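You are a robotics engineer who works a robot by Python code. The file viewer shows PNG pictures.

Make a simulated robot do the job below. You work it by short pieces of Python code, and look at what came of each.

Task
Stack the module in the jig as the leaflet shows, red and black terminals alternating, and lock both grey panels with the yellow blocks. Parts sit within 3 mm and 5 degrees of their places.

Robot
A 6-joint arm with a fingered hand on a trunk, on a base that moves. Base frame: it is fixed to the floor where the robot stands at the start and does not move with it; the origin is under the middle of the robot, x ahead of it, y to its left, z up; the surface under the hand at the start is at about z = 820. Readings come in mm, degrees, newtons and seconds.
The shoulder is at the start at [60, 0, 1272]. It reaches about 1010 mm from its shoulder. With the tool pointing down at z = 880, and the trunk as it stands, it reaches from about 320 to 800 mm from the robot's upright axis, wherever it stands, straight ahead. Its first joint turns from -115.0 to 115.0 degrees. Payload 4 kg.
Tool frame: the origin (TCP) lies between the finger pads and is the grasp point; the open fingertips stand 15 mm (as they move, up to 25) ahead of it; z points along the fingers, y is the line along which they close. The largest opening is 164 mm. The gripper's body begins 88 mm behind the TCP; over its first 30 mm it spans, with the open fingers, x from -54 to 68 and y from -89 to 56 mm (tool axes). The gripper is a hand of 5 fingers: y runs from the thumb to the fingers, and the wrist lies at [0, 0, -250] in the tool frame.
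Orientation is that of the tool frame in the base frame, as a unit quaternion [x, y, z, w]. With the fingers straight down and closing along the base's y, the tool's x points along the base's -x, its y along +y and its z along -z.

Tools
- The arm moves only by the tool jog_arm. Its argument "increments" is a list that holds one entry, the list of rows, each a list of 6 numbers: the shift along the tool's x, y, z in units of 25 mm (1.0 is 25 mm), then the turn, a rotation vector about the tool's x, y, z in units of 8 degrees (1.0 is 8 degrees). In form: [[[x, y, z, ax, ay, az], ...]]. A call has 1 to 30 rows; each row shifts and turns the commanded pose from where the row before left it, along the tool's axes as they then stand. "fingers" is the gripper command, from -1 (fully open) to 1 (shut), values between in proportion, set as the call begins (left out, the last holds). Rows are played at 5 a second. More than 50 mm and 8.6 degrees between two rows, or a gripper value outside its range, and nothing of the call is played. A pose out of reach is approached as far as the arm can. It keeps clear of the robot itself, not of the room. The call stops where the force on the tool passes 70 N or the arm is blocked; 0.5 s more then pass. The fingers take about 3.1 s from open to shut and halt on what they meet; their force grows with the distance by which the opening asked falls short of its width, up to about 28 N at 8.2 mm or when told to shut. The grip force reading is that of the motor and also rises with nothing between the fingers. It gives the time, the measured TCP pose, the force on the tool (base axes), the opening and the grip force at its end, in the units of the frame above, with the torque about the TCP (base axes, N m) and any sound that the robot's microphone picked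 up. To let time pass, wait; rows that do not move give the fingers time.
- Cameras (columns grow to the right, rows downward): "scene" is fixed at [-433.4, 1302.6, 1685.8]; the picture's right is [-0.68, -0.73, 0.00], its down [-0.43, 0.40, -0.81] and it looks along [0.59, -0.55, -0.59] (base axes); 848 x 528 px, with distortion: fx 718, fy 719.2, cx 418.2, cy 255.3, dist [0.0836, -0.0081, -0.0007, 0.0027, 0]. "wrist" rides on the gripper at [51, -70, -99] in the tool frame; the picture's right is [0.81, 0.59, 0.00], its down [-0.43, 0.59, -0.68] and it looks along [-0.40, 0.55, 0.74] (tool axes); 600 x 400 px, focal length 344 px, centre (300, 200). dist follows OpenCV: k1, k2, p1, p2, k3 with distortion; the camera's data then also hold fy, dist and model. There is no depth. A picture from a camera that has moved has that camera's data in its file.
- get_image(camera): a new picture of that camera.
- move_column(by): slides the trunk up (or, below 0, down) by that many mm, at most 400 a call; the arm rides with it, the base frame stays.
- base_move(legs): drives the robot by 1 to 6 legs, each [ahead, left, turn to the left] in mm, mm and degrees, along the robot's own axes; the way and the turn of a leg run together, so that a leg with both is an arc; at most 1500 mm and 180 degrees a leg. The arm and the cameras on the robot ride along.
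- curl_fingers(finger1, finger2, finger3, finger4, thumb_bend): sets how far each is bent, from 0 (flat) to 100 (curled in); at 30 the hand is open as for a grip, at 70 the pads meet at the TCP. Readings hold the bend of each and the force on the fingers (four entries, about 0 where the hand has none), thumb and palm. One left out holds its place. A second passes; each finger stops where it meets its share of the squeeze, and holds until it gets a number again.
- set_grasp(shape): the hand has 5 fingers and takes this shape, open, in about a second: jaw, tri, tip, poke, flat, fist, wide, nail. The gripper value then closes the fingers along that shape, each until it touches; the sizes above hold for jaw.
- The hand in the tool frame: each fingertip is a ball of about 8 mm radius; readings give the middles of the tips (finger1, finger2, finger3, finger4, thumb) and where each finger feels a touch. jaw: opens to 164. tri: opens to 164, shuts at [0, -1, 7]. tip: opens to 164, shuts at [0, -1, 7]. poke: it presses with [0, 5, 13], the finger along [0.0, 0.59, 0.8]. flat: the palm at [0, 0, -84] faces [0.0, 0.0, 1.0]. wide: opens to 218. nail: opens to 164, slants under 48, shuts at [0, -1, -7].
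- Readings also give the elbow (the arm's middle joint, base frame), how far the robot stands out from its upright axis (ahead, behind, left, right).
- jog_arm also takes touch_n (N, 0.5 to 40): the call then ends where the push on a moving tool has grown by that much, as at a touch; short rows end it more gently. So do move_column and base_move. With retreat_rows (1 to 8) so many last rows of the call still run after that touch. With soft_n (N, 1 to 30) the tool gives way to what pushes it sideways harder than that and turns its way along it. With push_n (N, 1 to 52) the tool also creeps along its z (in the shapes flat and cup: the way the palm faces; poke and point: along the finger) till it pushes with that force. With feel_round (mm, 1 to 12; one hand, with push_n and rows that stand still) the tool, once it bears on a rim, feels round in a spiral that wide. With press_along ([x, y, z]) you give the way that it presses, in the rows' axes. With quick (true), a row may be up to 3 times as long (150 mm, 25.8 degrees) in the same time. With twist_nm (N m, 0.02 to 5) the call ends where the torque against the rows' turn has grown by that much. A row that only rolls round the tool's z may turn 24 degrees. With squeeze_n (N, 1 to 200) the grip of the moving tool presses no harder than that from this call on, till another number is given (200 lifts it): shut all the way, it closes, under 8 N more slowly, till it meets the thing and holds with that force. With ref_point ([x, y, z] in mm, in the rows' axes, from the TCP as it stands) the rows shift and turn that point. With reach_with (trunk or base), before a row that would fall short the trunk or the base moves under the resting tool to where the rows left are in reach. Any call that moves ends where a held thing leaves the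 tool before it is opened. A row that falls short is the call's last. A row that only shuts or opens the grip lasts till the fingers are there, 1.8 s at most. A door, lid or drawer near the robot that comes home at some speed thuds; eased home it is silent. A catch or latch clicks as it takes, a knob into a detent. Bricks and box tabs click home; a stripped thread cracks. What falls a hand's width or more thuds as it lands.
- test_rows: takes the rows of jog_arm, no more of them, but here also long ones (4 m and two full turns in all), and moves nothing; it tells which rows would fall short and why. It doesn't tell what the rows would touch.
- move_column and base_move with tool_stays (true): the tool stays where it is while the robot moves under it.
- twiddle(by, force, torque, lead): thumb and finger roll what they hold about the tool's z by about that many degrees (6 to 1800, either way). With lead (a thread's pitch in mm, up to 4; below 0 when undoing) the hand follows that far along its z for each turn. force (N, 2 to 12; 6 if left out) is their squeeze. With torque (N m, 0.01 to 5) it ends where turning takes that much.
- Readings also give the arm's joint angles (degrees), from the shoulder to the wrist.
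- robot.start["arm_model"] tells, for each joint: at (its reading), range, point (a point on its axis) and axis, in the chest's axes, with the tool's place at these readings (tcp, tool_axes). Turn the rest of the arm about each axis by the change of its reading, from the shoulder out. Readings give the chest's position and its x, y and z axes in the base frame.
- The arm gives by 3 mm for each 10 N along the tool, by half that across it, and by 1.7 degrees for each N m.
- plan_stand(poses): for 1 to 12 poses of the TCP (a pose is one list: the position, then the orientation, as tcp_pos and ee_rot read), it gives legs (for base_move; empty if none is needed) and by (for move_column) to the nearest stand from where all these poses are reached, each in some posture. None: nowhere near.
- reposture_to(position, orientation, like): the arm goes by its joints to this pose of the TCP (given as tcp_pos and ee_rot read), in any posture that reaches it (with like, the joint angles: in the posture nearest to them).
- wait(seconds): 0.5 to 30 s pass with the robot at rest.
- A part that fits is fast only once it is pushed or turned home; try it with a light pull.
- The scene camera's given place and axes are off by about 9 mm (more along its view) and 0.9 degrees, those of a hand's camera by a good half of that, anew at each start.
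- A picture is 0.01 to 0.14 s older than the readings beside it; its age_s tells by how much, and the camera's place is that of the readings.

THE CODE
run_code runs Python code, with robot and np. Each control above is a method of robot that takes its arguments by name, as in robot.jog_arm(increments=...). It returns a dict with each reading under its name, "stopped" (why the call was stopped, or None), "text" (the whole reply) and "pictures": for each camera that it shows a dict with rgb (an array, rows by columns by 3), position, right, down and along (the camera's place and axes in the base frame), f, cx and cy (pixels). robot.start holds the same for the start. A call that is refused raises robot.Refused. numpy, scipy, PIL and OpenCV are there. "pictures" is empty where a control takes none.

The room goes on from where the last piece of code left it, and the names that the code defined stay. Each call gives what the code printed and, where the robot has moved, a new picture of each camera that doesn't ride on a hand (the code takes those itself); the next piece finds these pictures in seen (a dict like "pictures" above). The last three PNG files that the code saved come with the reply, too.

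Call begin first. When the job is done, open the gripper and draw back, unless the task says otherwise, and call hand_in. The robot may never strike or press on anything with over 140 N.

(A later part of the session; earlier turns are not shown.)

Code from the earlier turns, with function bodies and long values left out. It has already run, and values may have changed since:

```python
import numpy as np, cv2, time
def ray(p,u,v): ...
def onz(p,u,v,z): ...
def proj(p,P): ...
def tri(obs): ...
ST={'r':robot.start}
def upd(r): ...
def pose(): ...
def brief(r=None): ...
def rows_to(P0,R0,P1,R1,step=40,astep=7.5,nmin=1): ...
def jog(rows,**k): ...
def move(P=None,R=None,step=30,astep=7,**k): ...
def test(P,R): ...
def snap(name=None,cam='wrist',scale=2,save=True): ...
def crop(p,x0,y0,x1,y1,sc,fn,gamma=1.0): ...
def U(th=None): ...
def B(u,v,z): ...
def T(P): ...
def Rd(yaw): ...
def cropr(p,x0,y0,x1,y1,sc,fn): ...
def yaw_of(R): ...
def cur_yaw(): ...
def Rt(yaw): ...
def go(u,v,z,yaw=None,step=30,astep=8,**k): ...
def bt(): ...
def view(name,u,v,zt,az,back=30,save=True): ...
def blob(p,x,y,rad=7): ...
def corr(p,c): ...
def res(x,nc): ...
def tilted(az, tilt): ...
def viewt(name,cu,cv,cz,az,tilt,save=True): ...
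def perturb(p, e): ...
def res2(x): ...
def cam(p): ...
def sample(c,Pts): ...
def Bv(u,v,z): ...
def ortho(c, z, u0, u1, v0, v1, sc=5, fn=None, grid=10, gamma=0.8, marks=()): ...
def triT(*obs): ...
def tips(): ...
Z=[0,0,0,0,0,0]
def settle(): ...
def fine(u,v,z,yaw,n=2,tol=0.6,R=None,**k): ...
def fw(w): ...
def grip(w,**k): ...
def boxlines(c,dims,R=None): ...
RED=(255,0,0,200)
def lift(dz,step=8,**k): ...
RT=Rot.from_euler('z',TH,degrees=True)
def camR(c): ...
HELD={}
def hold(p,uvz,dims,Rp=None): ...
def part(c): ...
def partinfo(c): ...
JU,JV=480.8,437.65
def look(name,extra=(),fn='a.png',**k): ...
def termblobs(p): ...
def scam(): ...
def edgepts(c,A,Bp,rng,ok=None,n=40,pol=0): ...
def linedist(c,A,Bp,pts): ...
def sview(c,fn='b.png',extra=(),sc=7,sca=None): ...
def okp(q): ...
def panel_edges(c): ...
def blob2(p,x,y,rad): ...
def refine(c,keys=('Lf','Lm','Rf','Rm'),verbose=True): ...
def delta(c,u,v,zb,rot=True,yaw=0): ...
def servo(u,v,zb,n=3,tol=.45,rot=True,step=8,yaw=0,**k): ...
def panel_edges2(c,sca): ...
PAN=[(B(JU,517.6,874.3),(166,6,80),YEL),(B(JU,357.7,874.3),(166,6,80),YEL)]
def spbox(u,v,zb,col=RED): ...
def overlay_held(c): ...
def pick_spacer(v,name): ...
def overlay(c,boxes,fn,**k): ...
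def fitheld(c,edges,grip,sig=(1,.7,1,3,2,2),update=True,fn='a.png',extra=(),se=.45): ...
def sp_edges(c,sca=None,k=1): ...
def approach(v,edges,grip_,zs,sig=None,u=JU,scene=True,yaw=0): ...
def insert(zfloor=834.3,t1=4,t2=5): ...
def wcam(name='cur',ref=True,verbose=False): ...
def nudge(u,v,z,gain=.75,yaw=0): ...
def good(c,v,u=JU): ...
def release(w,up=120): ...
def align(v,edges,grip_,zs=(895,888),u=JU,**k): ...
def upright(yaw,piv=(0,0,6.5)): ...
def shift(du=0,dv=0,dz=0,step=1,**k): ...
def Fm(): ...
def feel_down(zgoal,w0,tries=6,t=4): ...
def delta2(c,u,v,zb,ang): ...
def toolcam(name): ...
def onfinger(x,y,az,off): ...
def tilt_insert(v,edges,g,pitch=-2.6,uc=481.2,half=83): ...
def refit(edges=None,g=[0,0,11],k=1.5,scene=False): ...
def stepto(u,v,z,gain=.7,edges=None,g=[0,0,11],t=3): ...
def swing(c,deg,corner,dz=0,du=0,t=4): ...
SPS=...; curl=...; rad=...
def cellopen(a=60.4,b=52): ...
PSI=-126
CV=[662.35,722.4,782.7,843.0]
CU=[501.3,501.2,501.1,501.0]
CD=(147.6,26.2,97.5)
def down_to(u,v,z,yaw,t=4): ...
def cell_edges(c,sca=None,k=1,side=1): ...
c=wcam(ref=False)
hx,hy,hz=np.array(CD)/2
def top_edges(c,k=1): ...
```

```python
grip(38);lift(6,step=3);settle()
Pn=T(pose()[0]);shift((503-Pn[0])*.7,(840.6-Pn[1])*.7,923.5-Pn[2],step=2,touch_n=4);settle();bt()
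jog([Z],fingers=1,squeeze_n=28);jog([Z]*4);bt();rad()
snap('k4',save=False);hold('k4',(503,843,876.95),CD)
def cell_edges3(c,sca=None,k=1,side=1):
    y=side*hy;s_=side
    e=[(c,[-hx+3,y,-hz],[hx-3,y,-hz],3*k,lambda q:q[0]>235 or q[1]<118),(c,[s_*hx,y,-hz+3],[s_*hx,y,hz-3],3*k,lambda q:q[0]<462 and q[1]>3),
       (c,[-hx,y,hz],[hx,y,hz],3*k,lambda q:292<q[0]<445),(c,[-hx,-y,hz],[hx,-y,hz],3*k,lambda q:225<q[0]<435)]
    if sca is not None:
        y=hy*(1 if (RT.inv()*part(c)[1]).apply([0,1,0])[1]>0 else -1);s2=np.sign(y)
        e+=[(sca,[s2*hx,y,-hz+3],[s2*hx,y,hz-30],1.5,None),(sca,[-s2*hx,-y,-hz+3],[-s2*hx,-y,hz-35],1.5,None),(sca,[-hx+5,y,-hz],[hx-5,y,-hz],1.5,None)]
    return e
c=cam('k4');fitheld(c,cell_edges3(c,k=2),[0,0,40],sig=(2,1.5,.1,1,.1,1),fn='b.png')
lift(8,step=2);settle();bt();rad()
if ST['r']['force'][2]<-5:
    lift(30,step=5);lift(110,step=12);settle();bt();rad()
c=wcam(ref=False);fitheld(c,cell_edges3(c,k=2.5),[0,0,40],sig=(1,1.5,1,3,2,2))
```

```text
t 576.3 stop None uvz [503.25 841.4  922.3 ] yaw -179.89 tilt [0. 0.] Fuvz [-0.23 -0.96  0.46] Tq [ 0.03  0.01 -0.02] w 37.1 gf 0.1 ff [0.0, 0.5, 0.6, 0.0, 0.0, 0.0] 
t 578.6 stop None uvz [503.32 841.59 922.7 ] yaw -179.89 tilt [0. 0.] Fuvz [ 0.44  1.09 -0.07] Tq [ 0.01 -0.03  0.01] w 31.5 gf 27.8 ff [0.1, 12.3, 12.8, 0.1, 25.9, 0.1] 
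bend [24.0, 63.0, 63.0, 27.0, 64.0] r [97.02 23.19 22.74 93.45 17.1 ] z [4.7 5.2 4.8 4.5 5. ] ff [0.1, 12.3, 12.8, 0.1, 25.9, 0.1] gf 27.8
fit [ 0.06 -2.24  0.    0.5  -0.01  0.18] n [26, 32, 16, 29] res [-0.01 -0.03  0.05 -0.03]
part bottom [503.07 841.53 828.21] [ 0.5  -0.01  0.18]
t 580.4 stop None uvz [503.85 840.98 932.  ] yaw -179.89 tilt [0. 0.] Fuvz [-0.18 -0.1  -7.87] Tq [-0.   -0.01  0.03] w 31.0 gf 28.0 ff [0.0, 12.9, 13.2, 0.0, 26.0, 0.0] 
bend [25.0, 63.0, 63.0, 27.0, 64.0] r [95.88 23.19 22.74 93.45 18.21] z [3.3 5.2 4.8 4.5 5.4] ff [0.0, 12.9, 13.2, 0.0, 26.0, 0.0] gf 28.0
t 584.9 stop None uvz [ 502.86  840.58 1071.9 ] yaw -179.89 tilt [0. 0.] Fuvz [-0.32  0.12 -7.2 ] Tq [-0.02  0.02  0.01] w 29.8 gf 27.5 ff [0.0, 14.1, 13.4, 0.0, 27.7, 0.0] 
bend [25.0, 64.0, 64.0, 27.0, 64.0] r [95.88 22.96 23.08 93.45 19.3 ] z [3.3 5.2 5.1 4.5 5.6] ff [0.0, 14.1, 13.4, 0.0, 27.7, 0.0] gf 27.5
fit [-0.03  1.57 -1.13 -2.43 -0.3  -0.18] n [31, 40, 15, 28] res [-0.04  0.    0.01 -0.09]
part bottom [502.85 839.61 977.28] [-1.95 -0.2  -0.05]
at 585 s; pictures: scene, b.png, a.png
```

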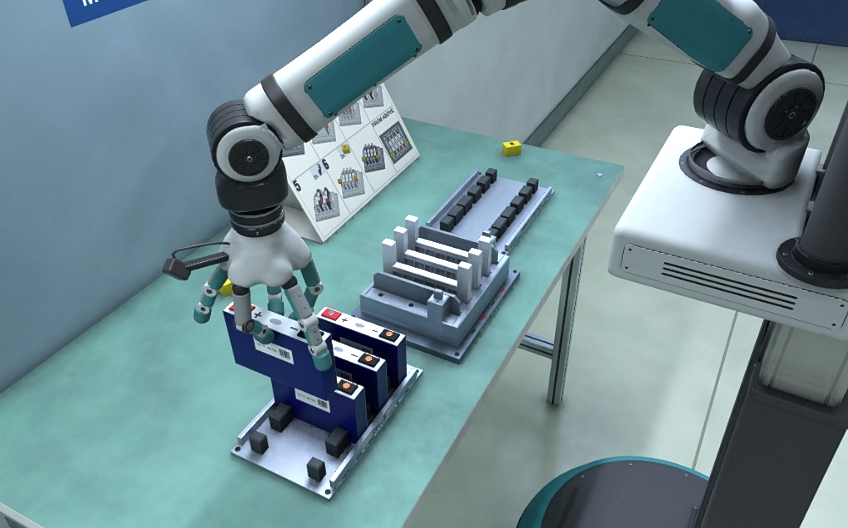

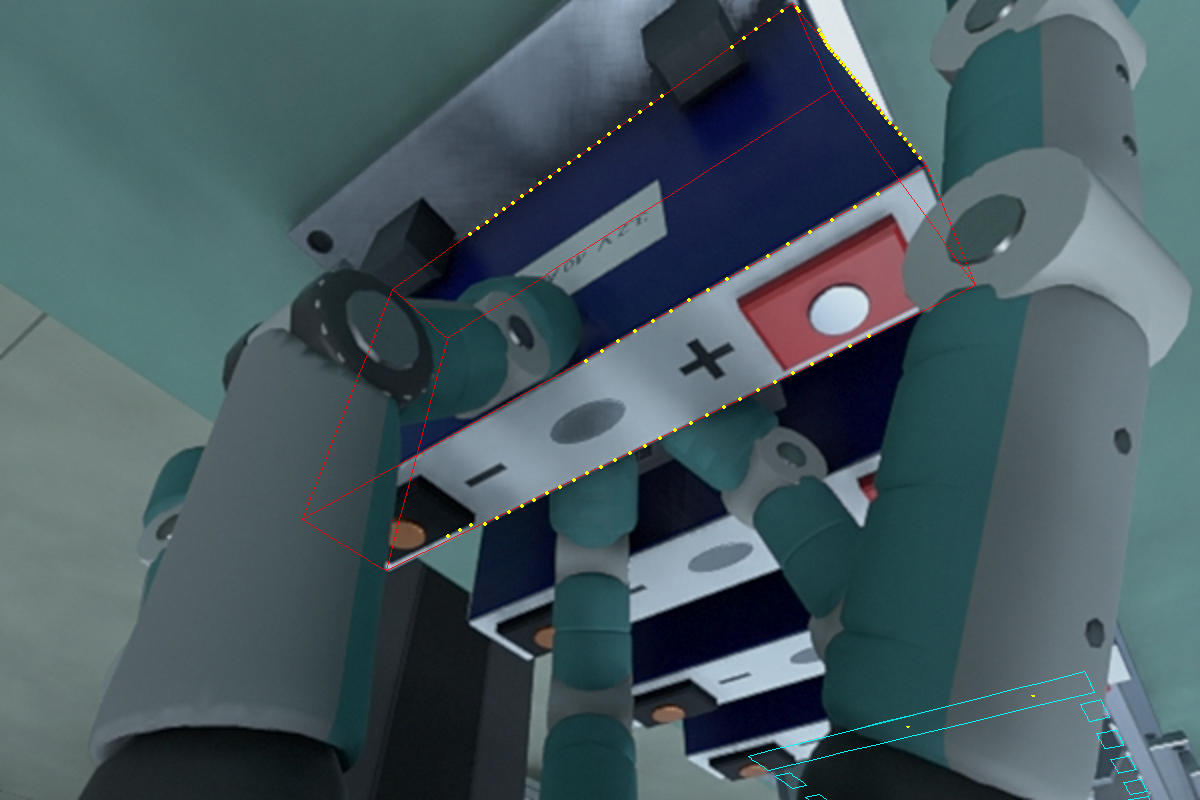

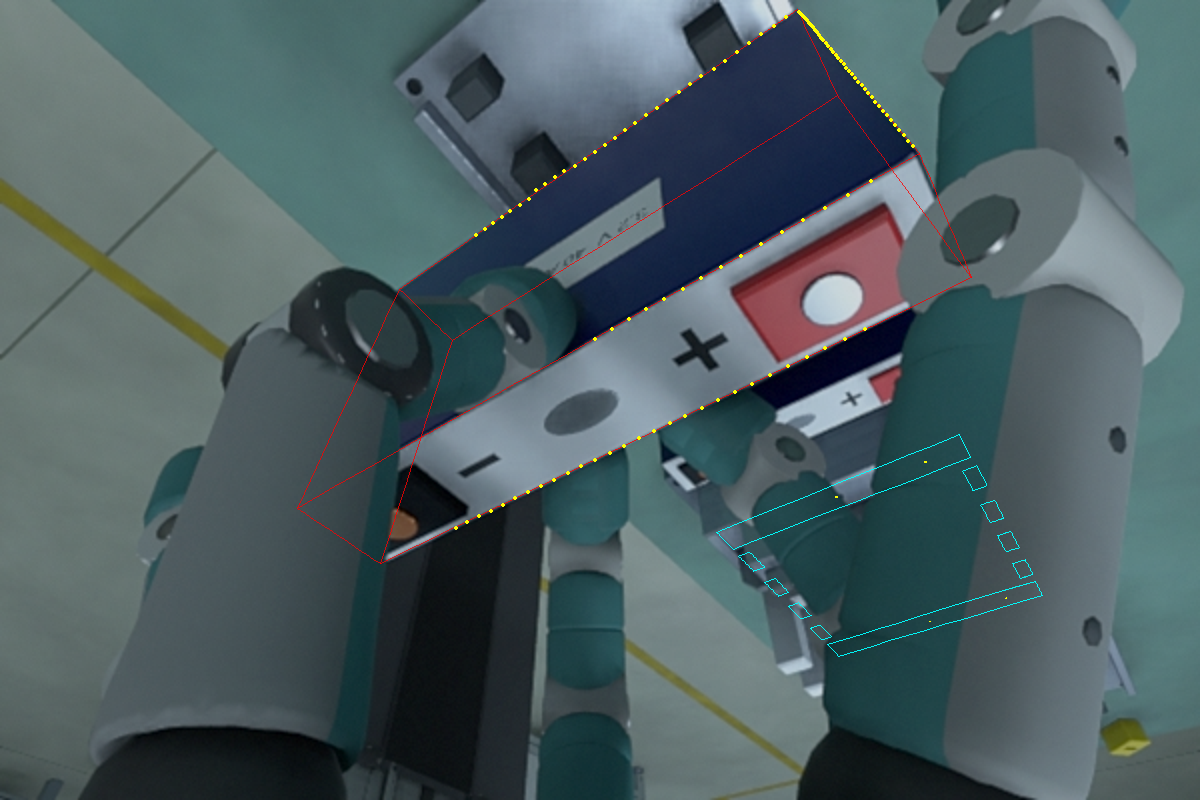

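```python
go(JU,503,1075,-180,step=14);settle();bt()
SIG=(1,1.2,.6,3,2,2)
c=wcam();fitheld(c,cell_edges3(c,None,2),[0,0,40],sig=SIG);fitheld(c,cell_edges3(c,scam(),1),[0,0,40],sig=SIG);FREE=dict(HELD)
def cstep(u,v,z,ang=None,edges=None,gain=.7,t=3,step=2):
    edges=edges or cell_edges3
    c=wcam();b,a=partinfo(c)
    if ang is None: r=shift((u-b[0])*gain,(v-b[1])*gain,z-b[2],step=step,touch_n=t)
    else: r=jog(rows_to(*delta2(c,b[0]+(u-b[0])*gain,b[1]+(v-b[1])*gain,z,ang),step=step,astep=.7)+[Z],touch_n=t)
    F=Fm();print('F',F,'STOP' if r['stopped'] else '',end=' ');c=refit(edges,[0,0,40]);return r['stopped'],c
st,c=cstep(481,504,962,[0,0,0],gain=1,step=5)
st,c=cstep(481,503.5,940,[0,0,0],step=4)
if not st: st,c=cstep(481,501,926,[0,0,0],step=3)
if not st: st,c=cstep(481,500.7,919)
sview(c,extra=PAN+SPS)
```

```text
t 591.0 stop None uvz [ 478.8   504.08 1074.1 ] yaw -179.89 tilt [0. 0.] Fuvz [ 0.25 -0.32 -7.86] Tq [0.01 0.04 0.  ] w 29.9 gf 27.9 ff [0.0, 14.5, 14.1, 0.0, 28.6, 0.0] 
fit [-0.02  0.14 -0.56 -0.23 -0.36 -0.17] n [31, 40, 15, 26] res [ 0.05 -0.02  0.09 -0.16]
part bottom [479.72 501.91 979.42] [-2.24 -0.55 -0.13]
fit [-0.02  0.03  0.05 -0.03 -0.04  0.02] n [32, 40, 15, 26, 40, 33, 40] res [ 0.01  0.    0.1  -0.2  -0.1  -0.    0.4 ]
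part bottom [479.77 501.9  979.47] [-2.27 -0.59 -0.11]
F [ 0.13 -0.14 -7.78]  fit [ 0.07 -0.16 -0.29  0.09 -0.99  0.59] n [32, 33, 15, 26] res [ 0.03 -0.06  0.   -0.07]
part bottom [483.23 503.52 961.52] [-0.07 -1.41  0.34]
F [ 0.15 -0.42 -7.83]  fit [ 0.14 -0.24 -0.32  0.38  0.04  0.27] n [31, 26, 15, 26] res [ 0.01  0.02  0.1  -0.09]
part bottom [481.63 504.78 939.32] [ 0.54  0.76 -0.04]
F [-0.09 -0.32 -8.  ]  fit [ 0.14 -0.17 -0.26  0.38  0.01  0.27] n [31, 38, 15, 21] res [ 0.02  0.01  0.01 -0.1 ]
part bottom [479.77 501.58 925.05] [ 0.13  0.51 -0.05]
F [ 0.27  0.13 -7.45]  fit [ 0.15 -0.13 -0.18  0.45  0.1   0.27] n [31, 38, 15, 20] res [-0.01 -0.01  0.01 -0.06]
part bottom [480.99 501.25 920.32] [ 0.03  0.59 -0.05]
at 599 s; pictures: scene, a.png, b.png
```

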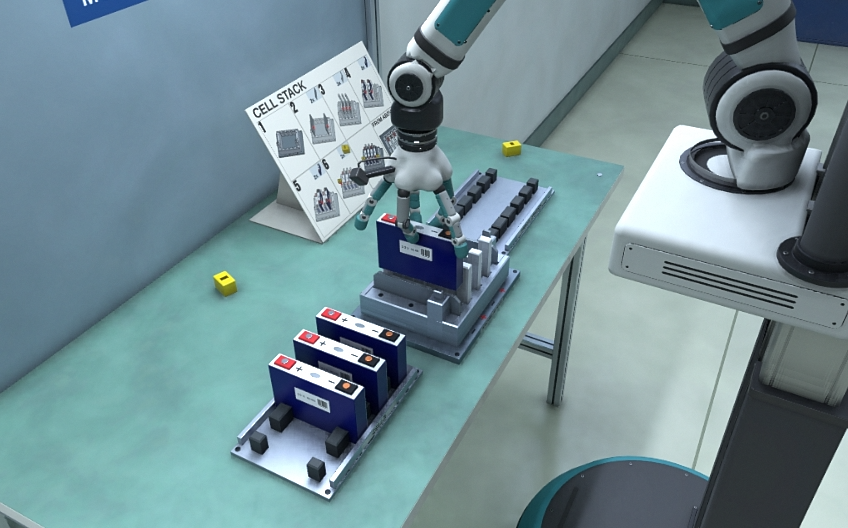

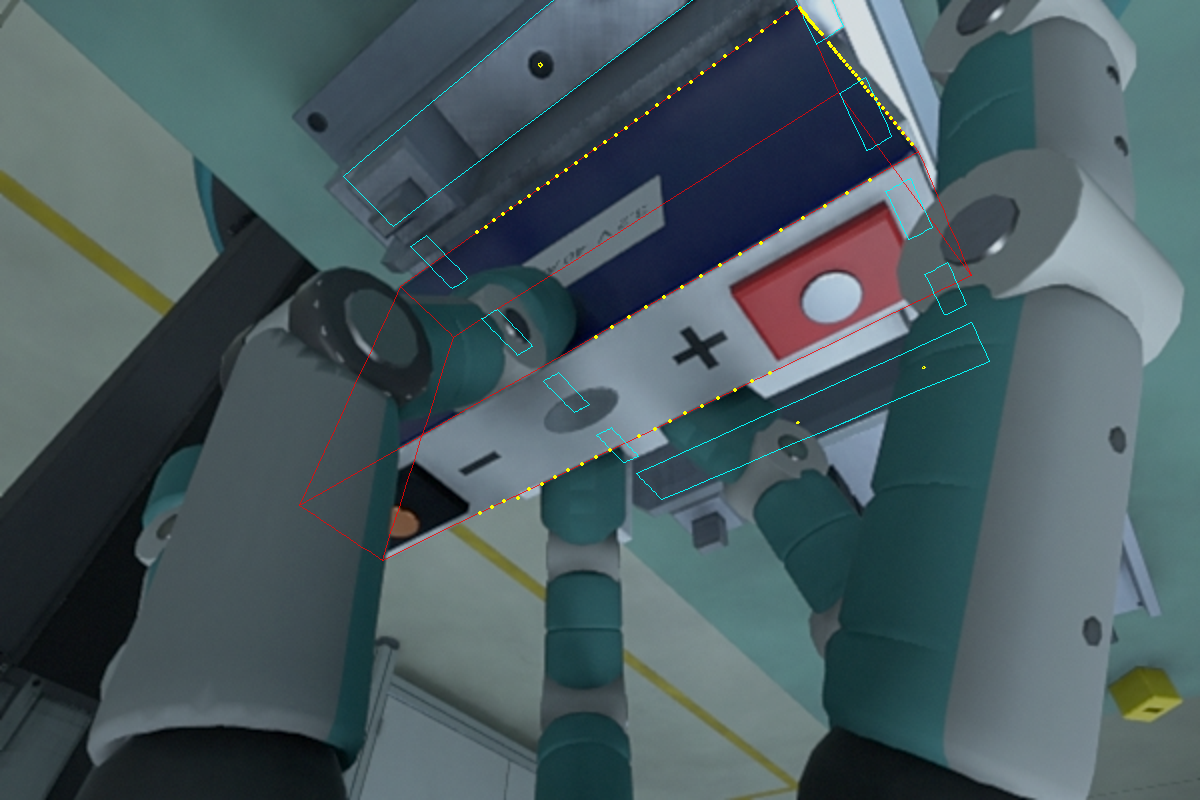

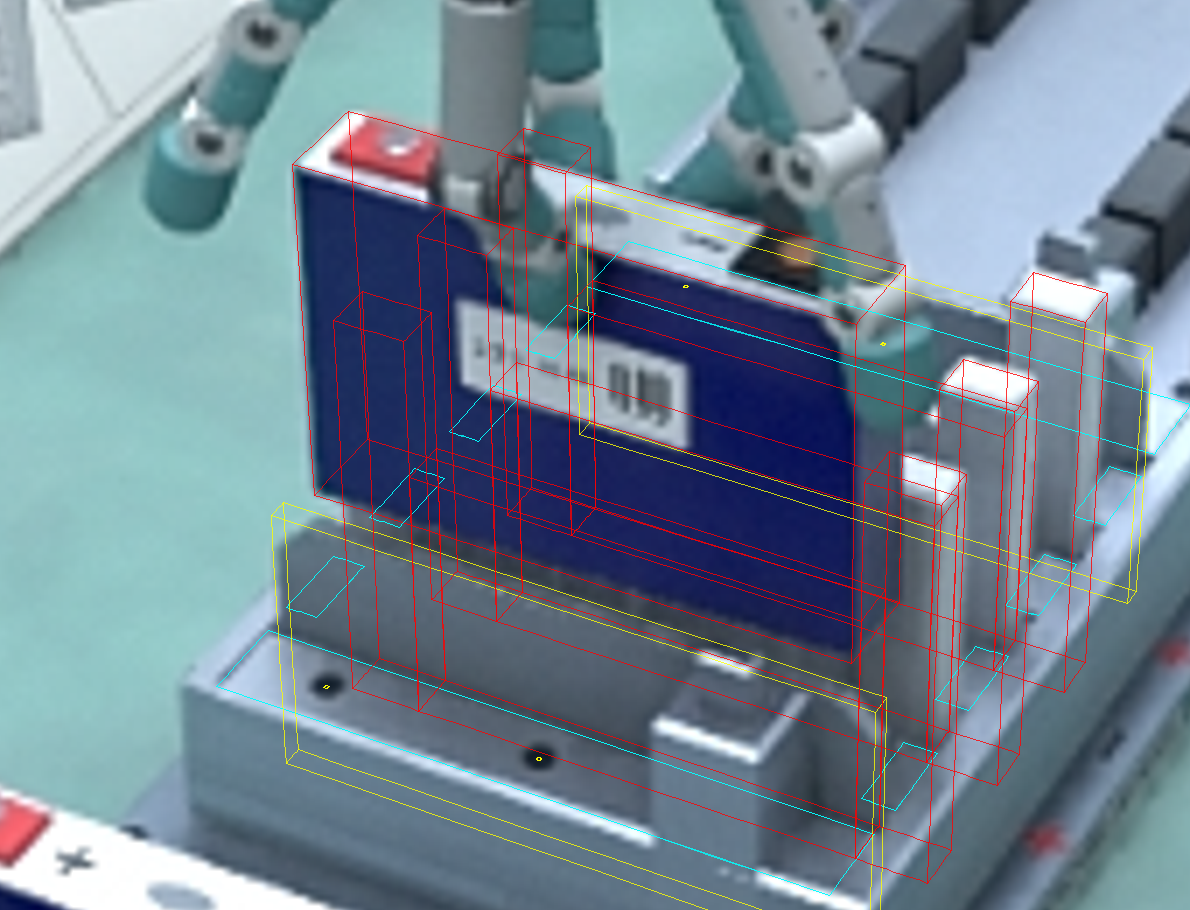

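```python
st,c=cstep(481,499.8,917.5,[0,0,0])
if not st: st,c=cstep(481,500.0,908,step=1.5,t=4)
if not st: st,c=cstep(481,500.5,890,step=3,t=4)
if not st: st,c=cstep(481,500.6,883,[0,0,0],step=2,t=4)
if not st: st,c=cstep(481,500.6,870,step=1.5,t=5)
bt();sview(c)
```

```text
F [ 0.04  0.33 -7.63]  fit [ 0.12 -0.06 -0.06  0.52  0.2   0.22] n [31, 36, 15, 21] res [ 0.07 -0.03 -0.02 -0.04]
part bottom [481.74 500.53 918.5 ] [ 0.01 -0.07 -0.12]
F [ 0.25  0.09 -8.03]  fit [ 0.15 -0.8  -0.6   1.3  -0.55  0.38] n [32, 37, 15, 23] res [ 0.2  -0.01  0.21 -0.17]
part bottom [480.97 500.38 908.16] [ 0.67 -0.87  0.07]
F [-0.07  0.39 -7.72]  fit [ 0.09 -0.47 -0.28  1.61 -0.43  0.35] n [20, 37, 15, 26] res [ 0.12 -0.    0.08 -0.1 ]
part bottom [480.47 501.1  890.05] [ 1.08 -0.74  0.12]
F [-0.54 -0.07 -7.33]  fit [ 0.26 -0.99 -0.85  0.07 -0.68  0.21] n [28, 35, 15, 27] res [ 0.13  0.02  0.19 -0.4 ]
part bottom [482.44 497.72 880.77] [-1.27 -0.65 -0.09]
F [ 0.4  -0.66 -7.67]  fit [ 0.02  0.14  0.23  2.14 -0.02  0.1 ] n [12, 30, 15, 21] res [-0.03  0.   -0.03  0.08]
part bottom [480.02 503.55 871.33] [ 0.58  0.06 -0.24]
t 608.9 stop None uvz [479.67 499.87 966.8 ] yaw -180.12 tilt [-0.92  0.74] Fuvz [ 0.4  -0.66 -7.67] Tq [-0.06  0.   -0.03] w 29.9 gf 28.0 ff [0.0, 15.0, 13.8, 0.0, 28.3, 0.0]
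at 609 s; pictures: scene, a.png, b.png
```

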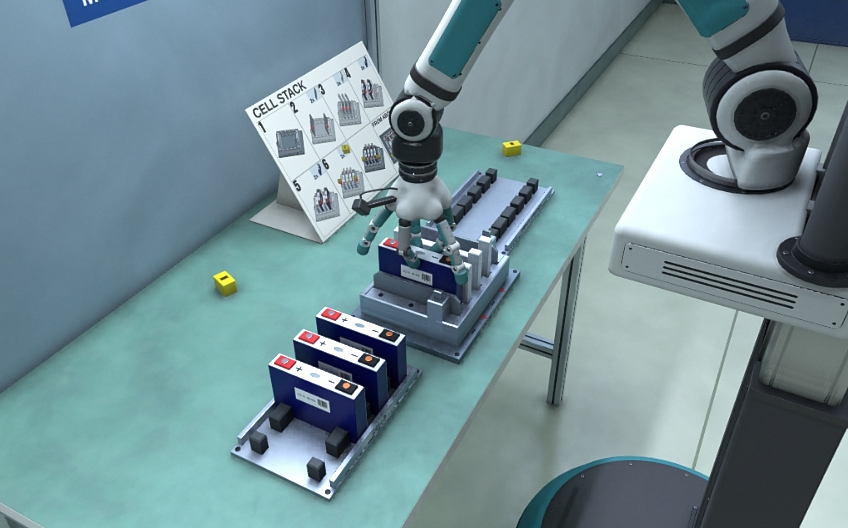

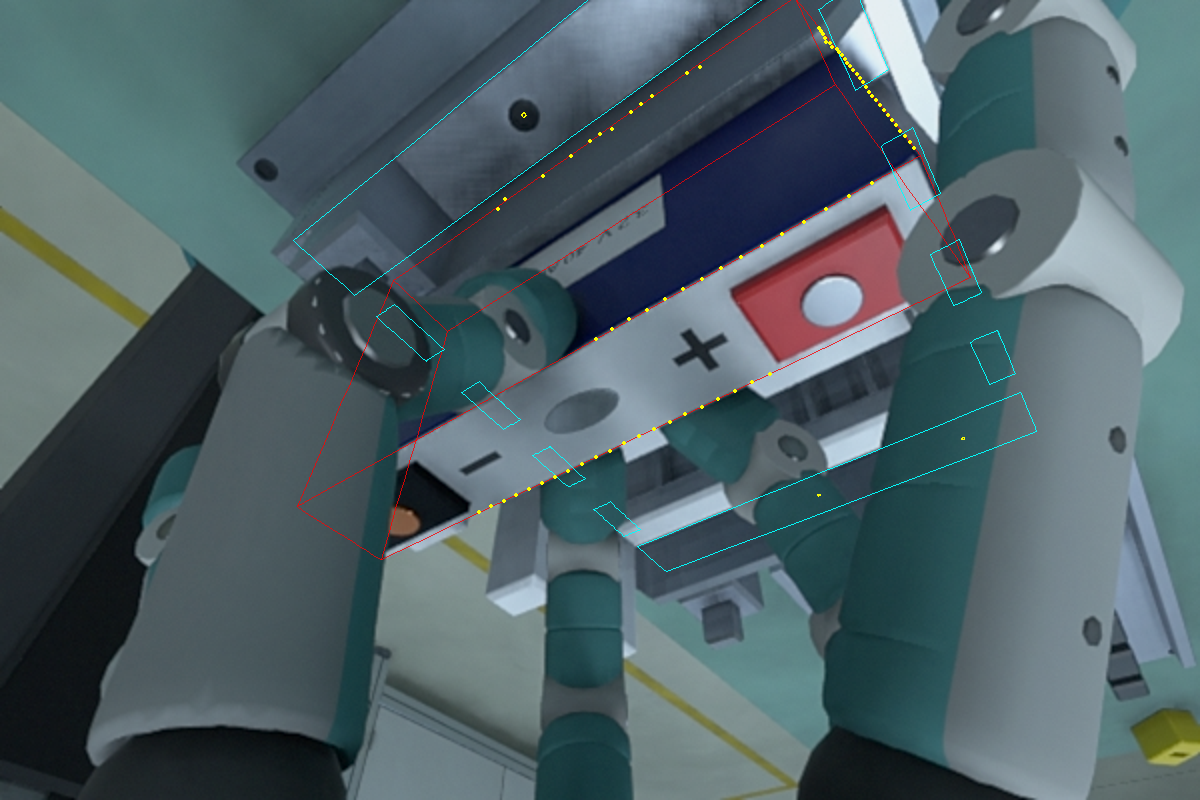

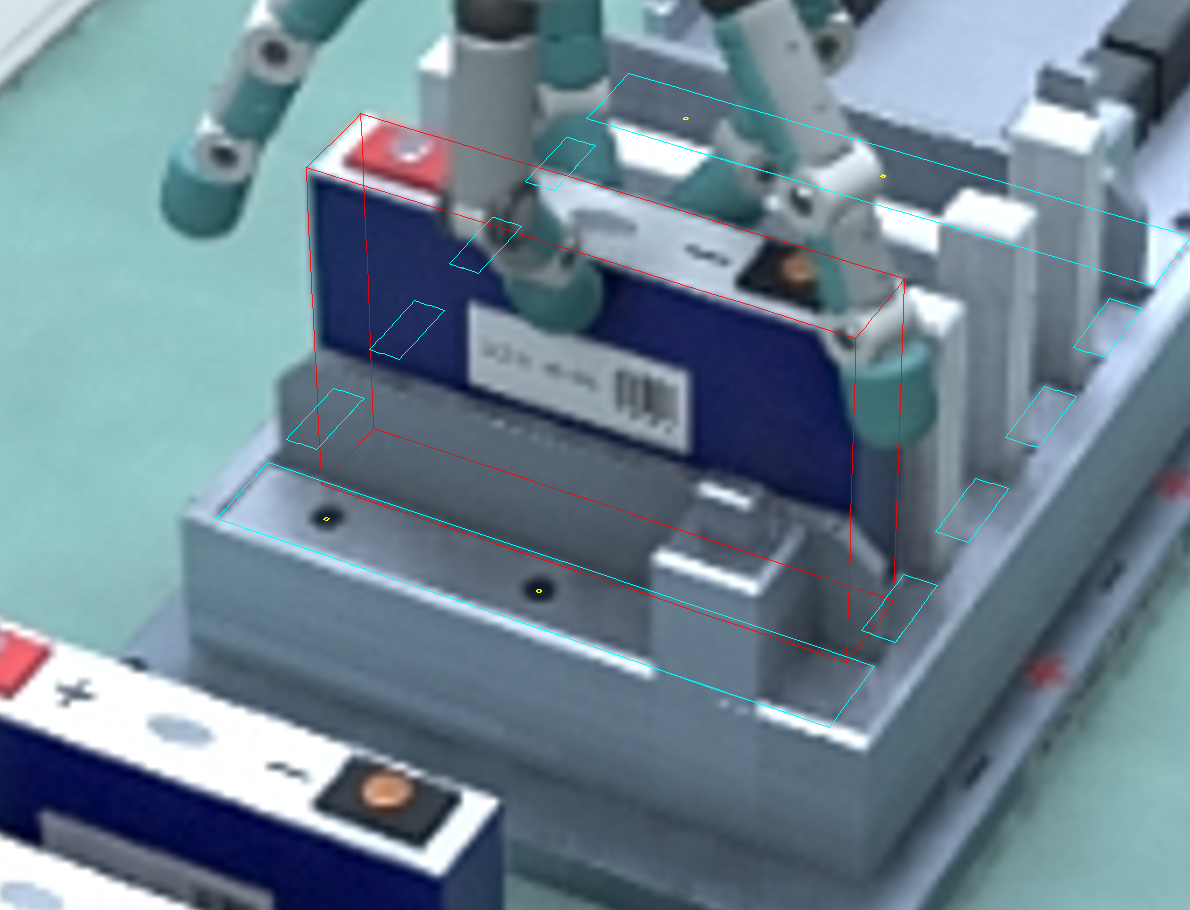

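```python
def seat(zt,u=None,v=None,t=5):
    Pn=T(pose()[0])
    r=shift(0 if u is None else (u-Pn[0])*.6,0 if v is None else (v-Pn[1])*.6,zt+6-Pn[2],step=3,touch_n=t);settle();bt()
    if r['stopped']: return False
    for i in range(3):
        r=shift(0,0,-6,step=1.2,touch_n=t);F=Fm();bt()
        if F[2]>-2.5: return True
        if pose()[0][2]<zt-3: break
    return False
print(seat(930,480.7,499))
sca=scam();overlay(sca,[(B(JU,500.65,883.05),CD,RED)],'b.png',sc=7,roi=(350,170,520,330))
```

```text
t 612.0 stop None uvz [480.02 499.64 935.2 ] yaw -180.12 tilt [-0.92  0.74] Fuvz [ 0.   -2.07 -7.78] Tq [-0.09 -0.04  0.03] w 29.9 gf 27.9 ff [0.1, 15.4, 14.9, 0.0, 28.2, 0.1] 
t 614.5 stop None uvz [480.79 500.65 929.6 ] yaw -180.12 tilt [-0.81  0.72] Fuvz [ 1.18 -0.44 -3.86] Tq [-0.03 -0.01 -0.01] w 30.0 gf 27.5 ff [0.0, 14.8, 15.2, 0.0, 29.5, 0.1] 
t 616.2 stop None uvz [480.85 500.84 929.6 ] yaw -180.12 tilt [-0.81  0.72] Fuvz [ 0.13 -2.32 -5.06] Tq [-0.03  0.03 -0.01] w 30.5 gf 27.7 ff [0.0, 15.1, 15.8, 0.1, 28.6, 0.0] 
t 617.8 stop None uvz [480.82 500.42 929.7 ] yaw -180.12 tilt [-0.81  0.72] Fuvz [ 1.1   0.15 -6.26] Tq [-0.03 -0.01  0.03] w 30.5 gf 28.3 ff [0.0, 14.4, 15.1, 0.1, 29.6, 0.0] 
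False
at 618 s; pictures: scene, b.png
```

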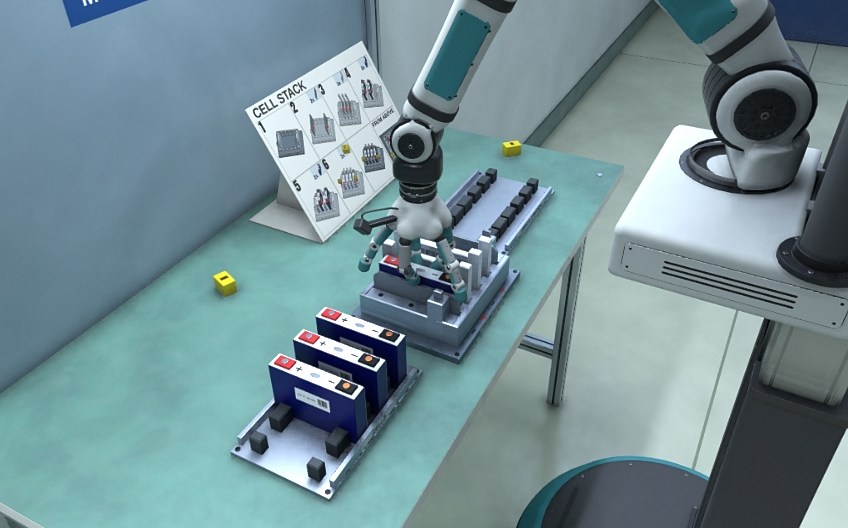

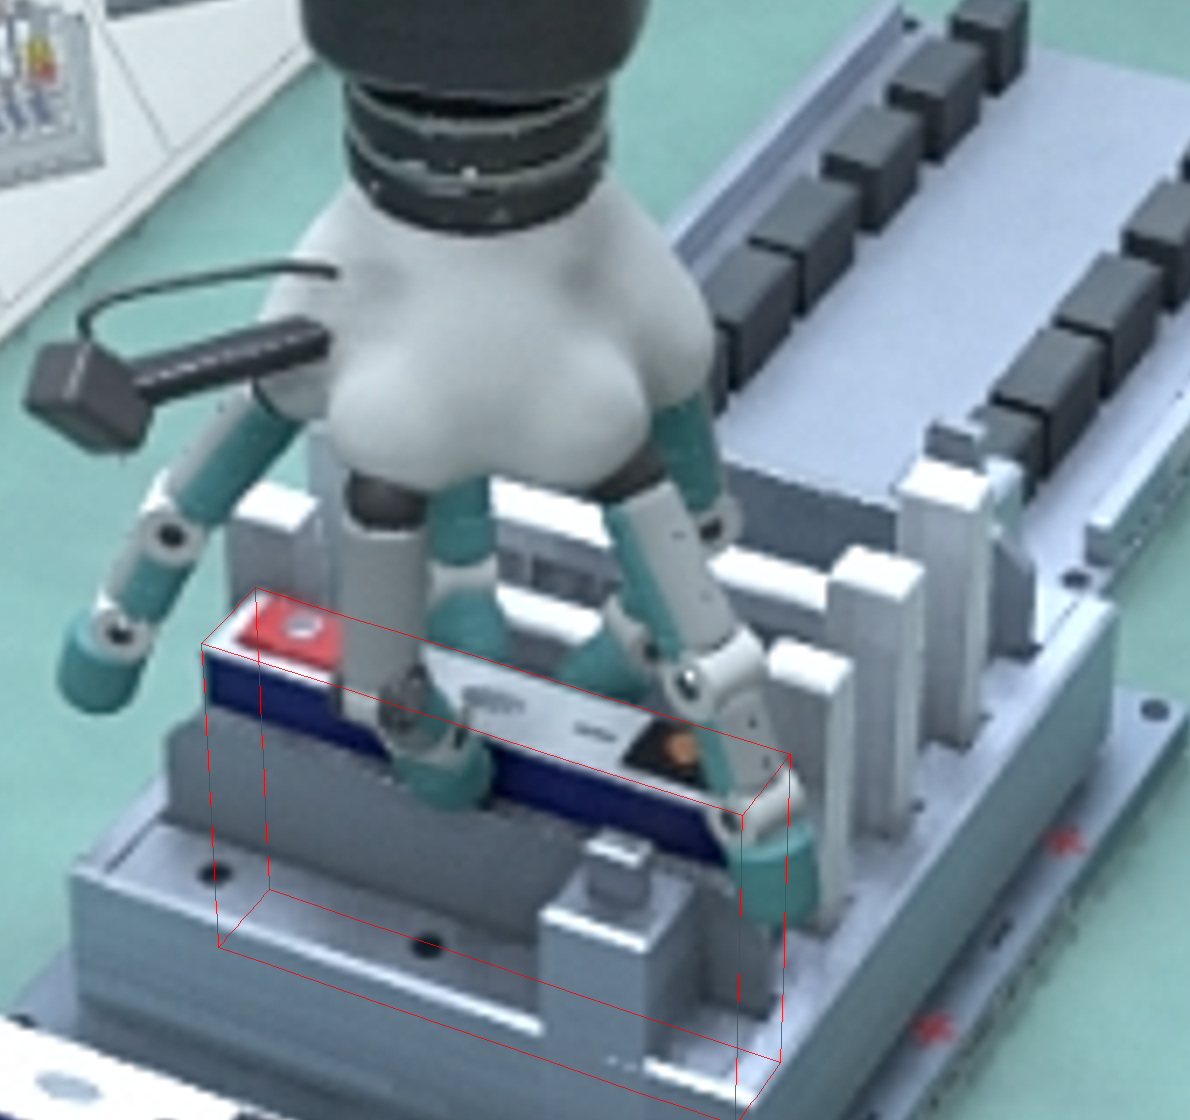

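```python
if release(37,up=130):
    c=wcam();overlay(c,[(B(JU,500.65,883.05),CD,RED)]+PAN,'c.png')
    go(505,700,1060,-150)
    for i in range(4): cellopen()
    rad()
    go(511,CV[2],1040,PSI);go(511,CV[2],965,PSI,step=15);settle();bt()
    if down_to(510.5,CV[2],924.5,PSI):
        curl(finger1=63,finger3=63,thumb_bend=56,finger4=56);rad();bt()
        curl(finger1=71,finger3=71,thumb_bend=60,finger4=68);rad();settle();rad();bt()
    snap('k3',save=False);hold('k3',(CU[2],CV[2],876.95),CD);c=cam('k3');fitheld(c,cell_edges(c,k=2.5),[0,0,40],sig=(3,2,.1,1.5,.1,1))
```

```text
t 619.9 stop None uvz [480.97 500.27 929.2 ] yaw -180.48 tilt [-1.3   0.57] Fuvz [ 0.31 -0.55  0.2 ] Tq [ 0.    0.03 -0.01] w 36.8 gf 0.1 ff [0.0, 0.7, 0.4, 0.0, 0.1, 0.1] 
t 625.5 stop None uvz [ 479.15  501.11 1059.8 ] yaw -180.48 tilt [-1.3   0.57] Fuvz [-0.41 -0.23 -0.17] Tq [ 0.02 -0.01 -0.01] w 36.9 gf 0.1 ff [0.1, 0.1, 0.1, 0.1, 0.1, 0.0] 
bend [60.0, 2.0, 60.0, 52.0, 52.0] r [ 28.59 117.25  28.43  45.29  45.2 ] z [ 7.1 -9.9  6.8  7.4  7.3] ff [0.1, 0.0, 0.0, 0.1, 0.0, 0.0] gf 0.0
t 634.6 stop None uvz [511.3  782.15 967.4 ] yaw -126.15 tilt [-0.03  0.11] Fuvz [ 0.08 -0.22  0.34] Tq [0.   0.01 0.01] w 30.2 gf 0.1 ff [0.0, 0.0, 0.0, 0.0, 0.0, 0.0] 
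t 639.8 stop None uvz [510.88 784.94 923.9 ] yaw -126.15 tilt [-0.03  0.11] Fuvz [-0.12  0.11 -0.09] Tq [-0.01  0.   -0.02] w 30.2 gf 0.0 ff [0.0, 0.1, 0.0, 0.0, 0.0, 0.0] 
bend [63.0, 2.0, 64.0, 58.0, 56.0] r [ 23.24 117.25  20.65  33.34  36.7 ] z [ 6.8 -9.9  6.   6.1  7.1] ff [0.4, 0.0, 1.0, 0.5, 0.2, 0.0] gf 0.8
t 641.1 stop None uvz [511.04 784.78 923.9 ] yaw -126.15 tilt [-0.03  0.11] Fuvz [-0.05 -0.39 -0.25] Tq [-0.02 -0.    0.01] w 21.9 gf 0.8 ff [0.4, 0.0, 1.0, 0.5, 0.2, 0.0] 
bend [63.0, 2.0, 62.0, 55.0, 60.0] r [ 18.66 117.25  22.78  33.35  28.2 ] z [10.5 -9.9  9.3 13.8  6.2] ff [4.5, 0.1, 5.9, 6.4, 8.0, 0.0] gf 13.0
bend [63.0, 2.0, 63.0, 55.0, 60.0] r [ 18.57 117.25  22.49  34.01  30.01] z [11.4 -9.9  8.3 13.5  8.6] ff [5.5, 0.0, 4.1, 6.2, 3.3, 0.0] gf 9.8
t 642.6 stop None uvz [510.84 783.89 926.6 ] yaw -125.99 tilt [0. 0.] Fuvz [-1.08 -0.53  4.74] Tq [-0.04  0.07  0.05] w 14.0 gf 9.8 ff [5.5, 0.0, 4.1, 6.2, 3.3, 0.0] 
fit [-1.01 -0.47  0.09 -0.36 -0.04  0.13] n [27, 39, 28, 9, 21] res [ 0.72  0.47 -0.86  0.32  0.12]
part bottom [500.15 781.67 828.29] [-0.36 -0.04  0.13]
at 643 s; pictures: scene, c.png, a.png
```

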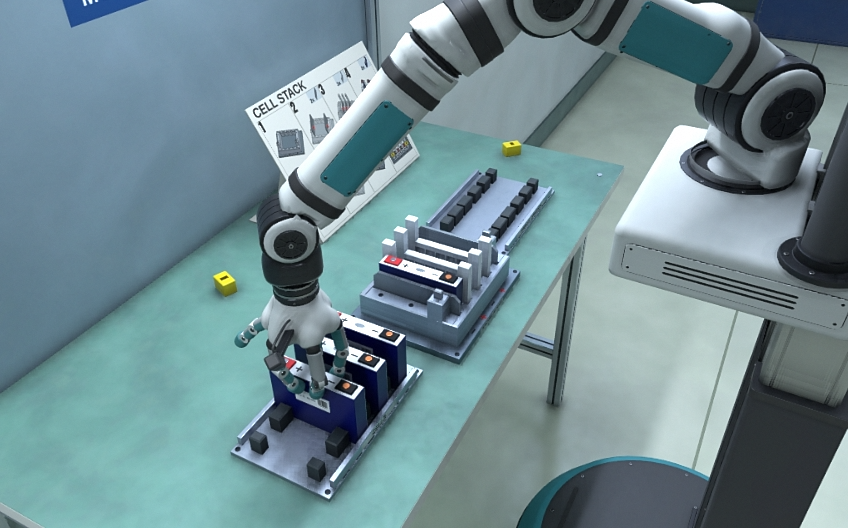

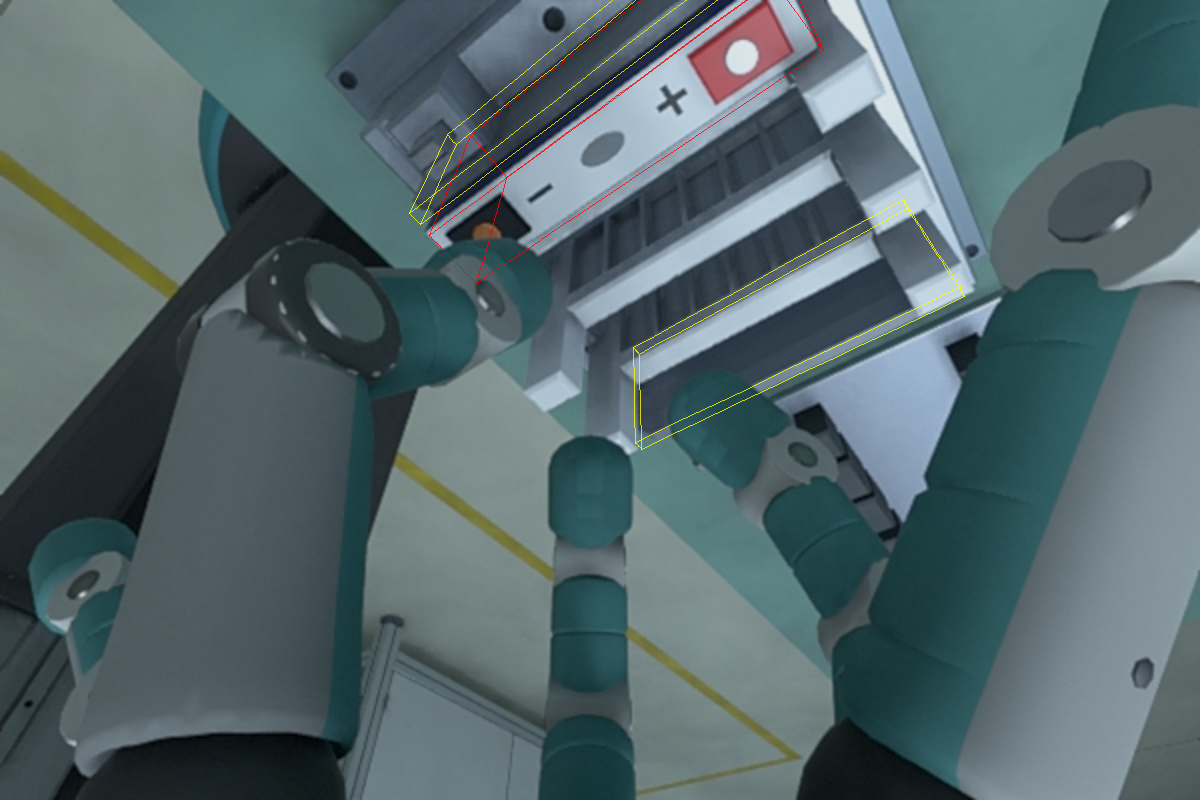

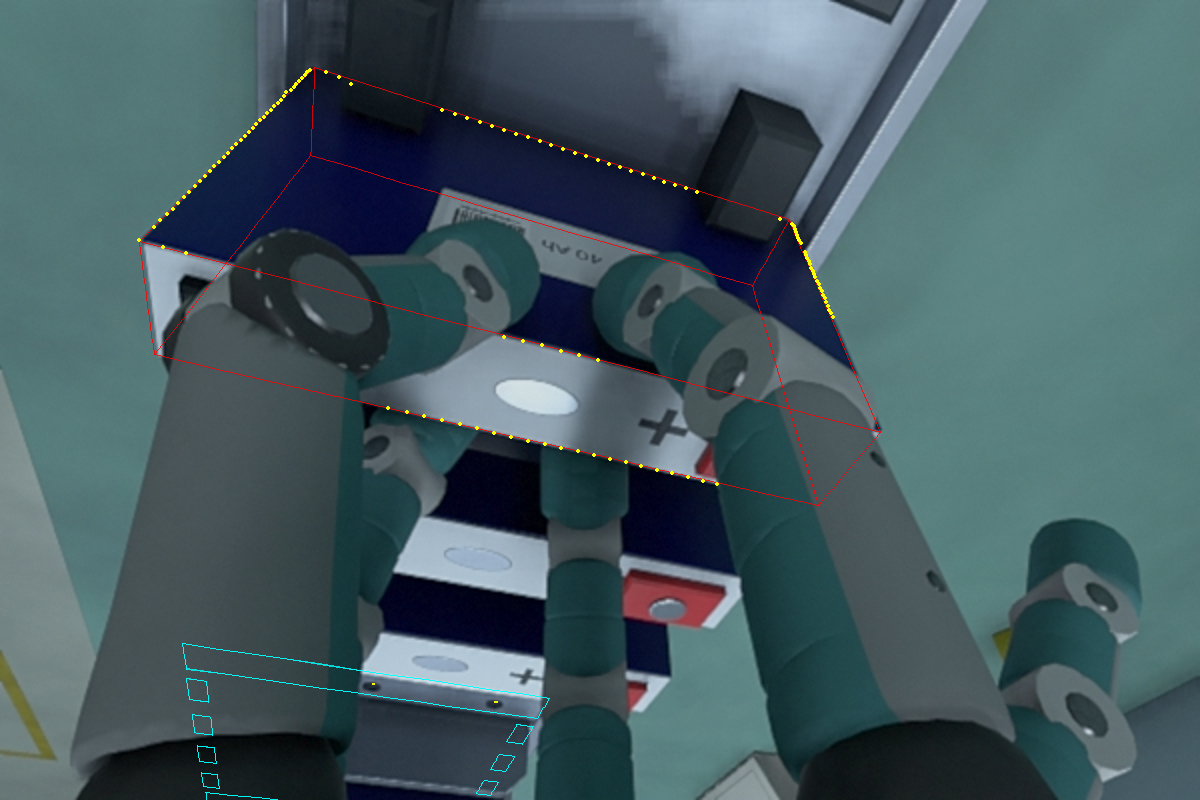

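```python
def cfit(k=2,sig=(2,1.5,2,2,2,2)):
    c=wcam(ref=False);fitheld(c,cell_edges(c,k=k),[0,0,40],sig=sig);return c
lift(10,step=2);settle();bt();rad();cfit(3)
upd(robot.wait(seconds=5));bt();rad();cfit()
P,R=pose();d=R.inv().apply([0,0,8.])/25
jog([[*map(float,d),0,0,0],[*map(float,-d),0,0,0]]*3);settle();bt();rad();cfit()
```

```text
t 644.6 stop None uvz [510.59 784.09 931.9 ] yaw -125.99 tilt [0. 0.] Fuvz [ 0.01 -0.45 -7.52] Tq [-0.01 -0.05  0.02] w 14.3 gf 9.5 ff [4.4, 0.1, 3.5, 5.7, 4.4, 0.1] 
bend [63.0, 2.0, 62.0, 55.0, 59.0] r [ 18.04 117.25  22.83  34.01  29.52] z [11.5 -9.9  8.9 13.5  7.7] ff [4.4, 0.1, 3.5, 5.7, 4.4, 0.1] gf 9.5
fit [ 0.75  0.87 -0.12 -0.3   0.33 -0.71] n [25, 40, 29, 8, 22] res [ 0.3   0.28 -0.19  0.52 -0.33]
part bottom [500.41 783.   834.18] [-0.57 -0.01 -0.59]
t 649.6 stop None uvz [510.72 784.15 931.8 ] yaw -125.99 tilt [0. 0.] Fuvz [-0.01 -0.59 -7.64] Tq [ 0.   -0.05  0.03] w 14.3 gf 9.4 ff [4.4, 0.0, 3.7, 5.8, 4.5, 0.0] 
bend [63.0, 2.0, 62.0, 55.0, 59.0] r [ 18.04 117.25  22.83  34.01  29.52] z [11.5 -9.9  8.9 13.5  7.7] ff [4.4, 0.0, 3.7, 5.8, 4.5, 0.0] gf 9.4
fit [ 0.1   0.05  0.01 -0.02  0.11 -0.04] n [25, 39, 29, 8, 21] res [ 0.34  0.2  -0.18  0.59 -0.3 ]
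part bottom [500.41 783.09 834.09] [-0.59  0.1  -0.62]
t 651.8 stop None uvz [509.33 784.1  932.4 ] yaw -125.99 tilt [0. 0.] Fuvz [ 0.19 -0.64 -7.76] Tq [-0.05 -0.11  0.03] w 14.3 gf 8.9 ff [4.3, 0.0, 3.7, 5.7, 4.6, 0.0] 
bend [63.0, 2.0, 62.0, 55.0, 59.0] r [ 18.04 117.25  22.83  34.79  30.3 ] z [11.5 -9.9  8.9 14.2  6. ] ff [4.3, 0.0, 3.7, 5.7, 4.6, 0.0] gf 8.9
fit [ 0.01  0.05 -0.28  0.16  0.31 -0.11] n [27, 40, 29, 8, 21] res [ 0.35  0.19 -0.26  0.54 -0.39]
part bottom [498.74 783.33 834.11] [-0.41  0.53 -0.7 ]
at 652 s; pictures: scene, a.png
```

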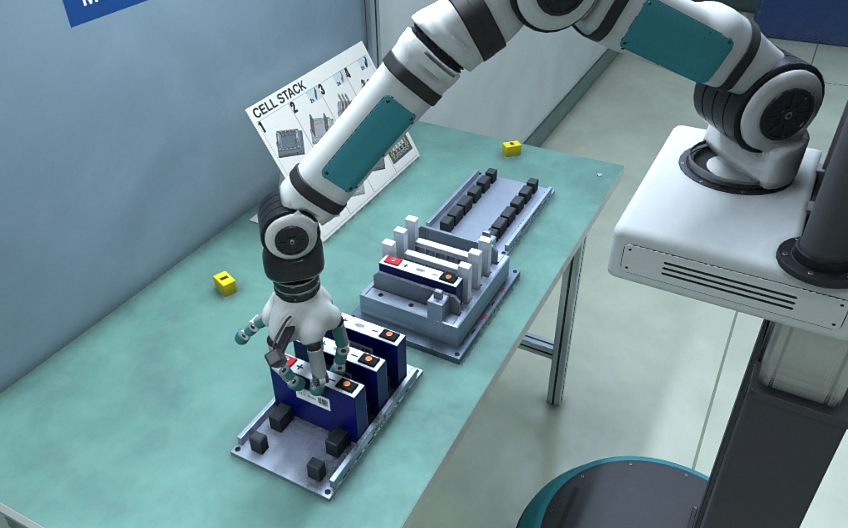

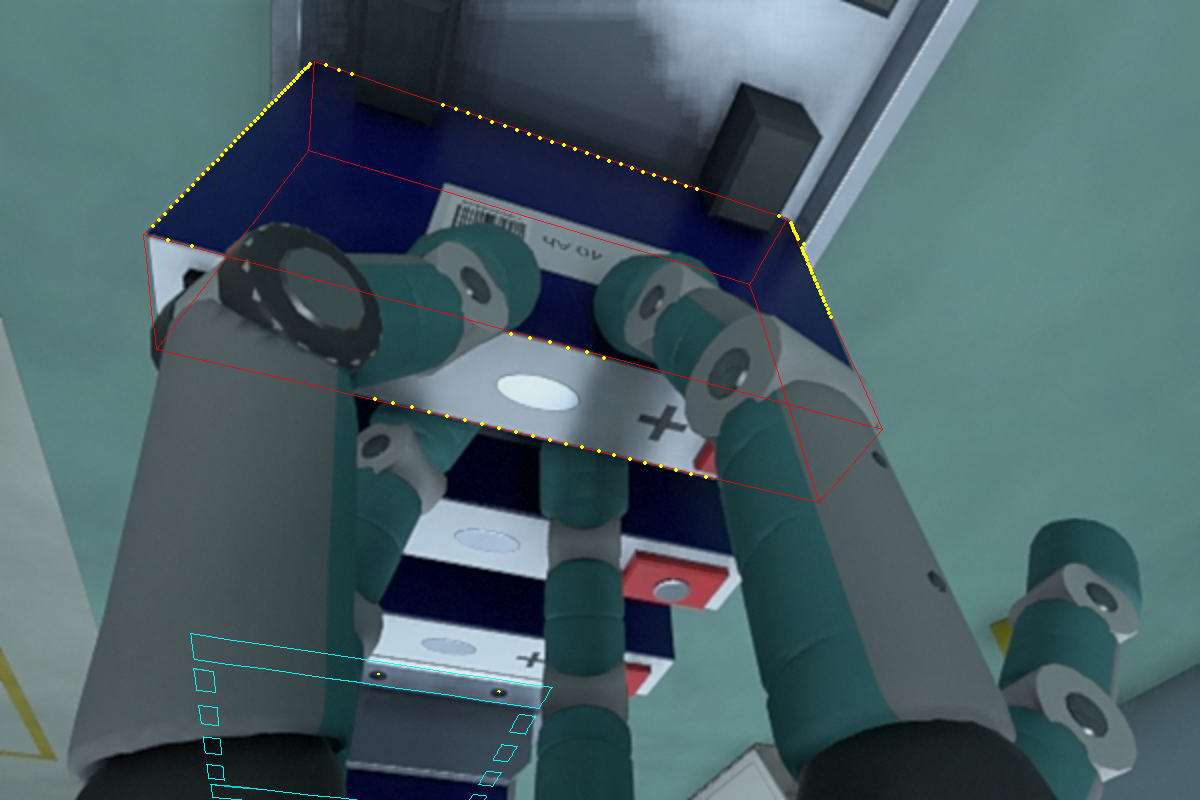

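```python
P,R=pose();d=R.inv().apply([0,0,18.])/25
jog([[*map(float,d),0,0,0],[*map(float,-d),0,0,0]]*2);settle();bt();rad();c=cfit()
```

```text
t 653.6 stop None uvz [510.69 784.69 933.6 ] yaw -125.99 tilt [0. 0.] Fuvz [ 0.17 -0.65 -7.55] Tq [-0.01 -0.11  0.03] w 13.8 gf 11.0 ff [3.3, 0.0, 4.6, 6.5, 7.3, 0.1] 
bend [63.0, 2.0, 62.0, 55.0, 61.0] r [ 17.04 117.25  21.9   33.68  27.6 ] z [11.1 -9.9  8.5 14.4  6.8] ff [3.3, 0.0, 4.6, 6.5, 7.3, 0.1] gf 11.0
fit [ 0.93 -0.68 -1.   -0.07  0.06 -0.15] n [25, 39, 29, 8, 22] res [ 0.35  0.16 -0.19  0.54 -0.31]
part bottom [499.82 782.54 834.05] [-0.47  0.56 -0.87]
at 654 s; pictures: scene, a.png
```

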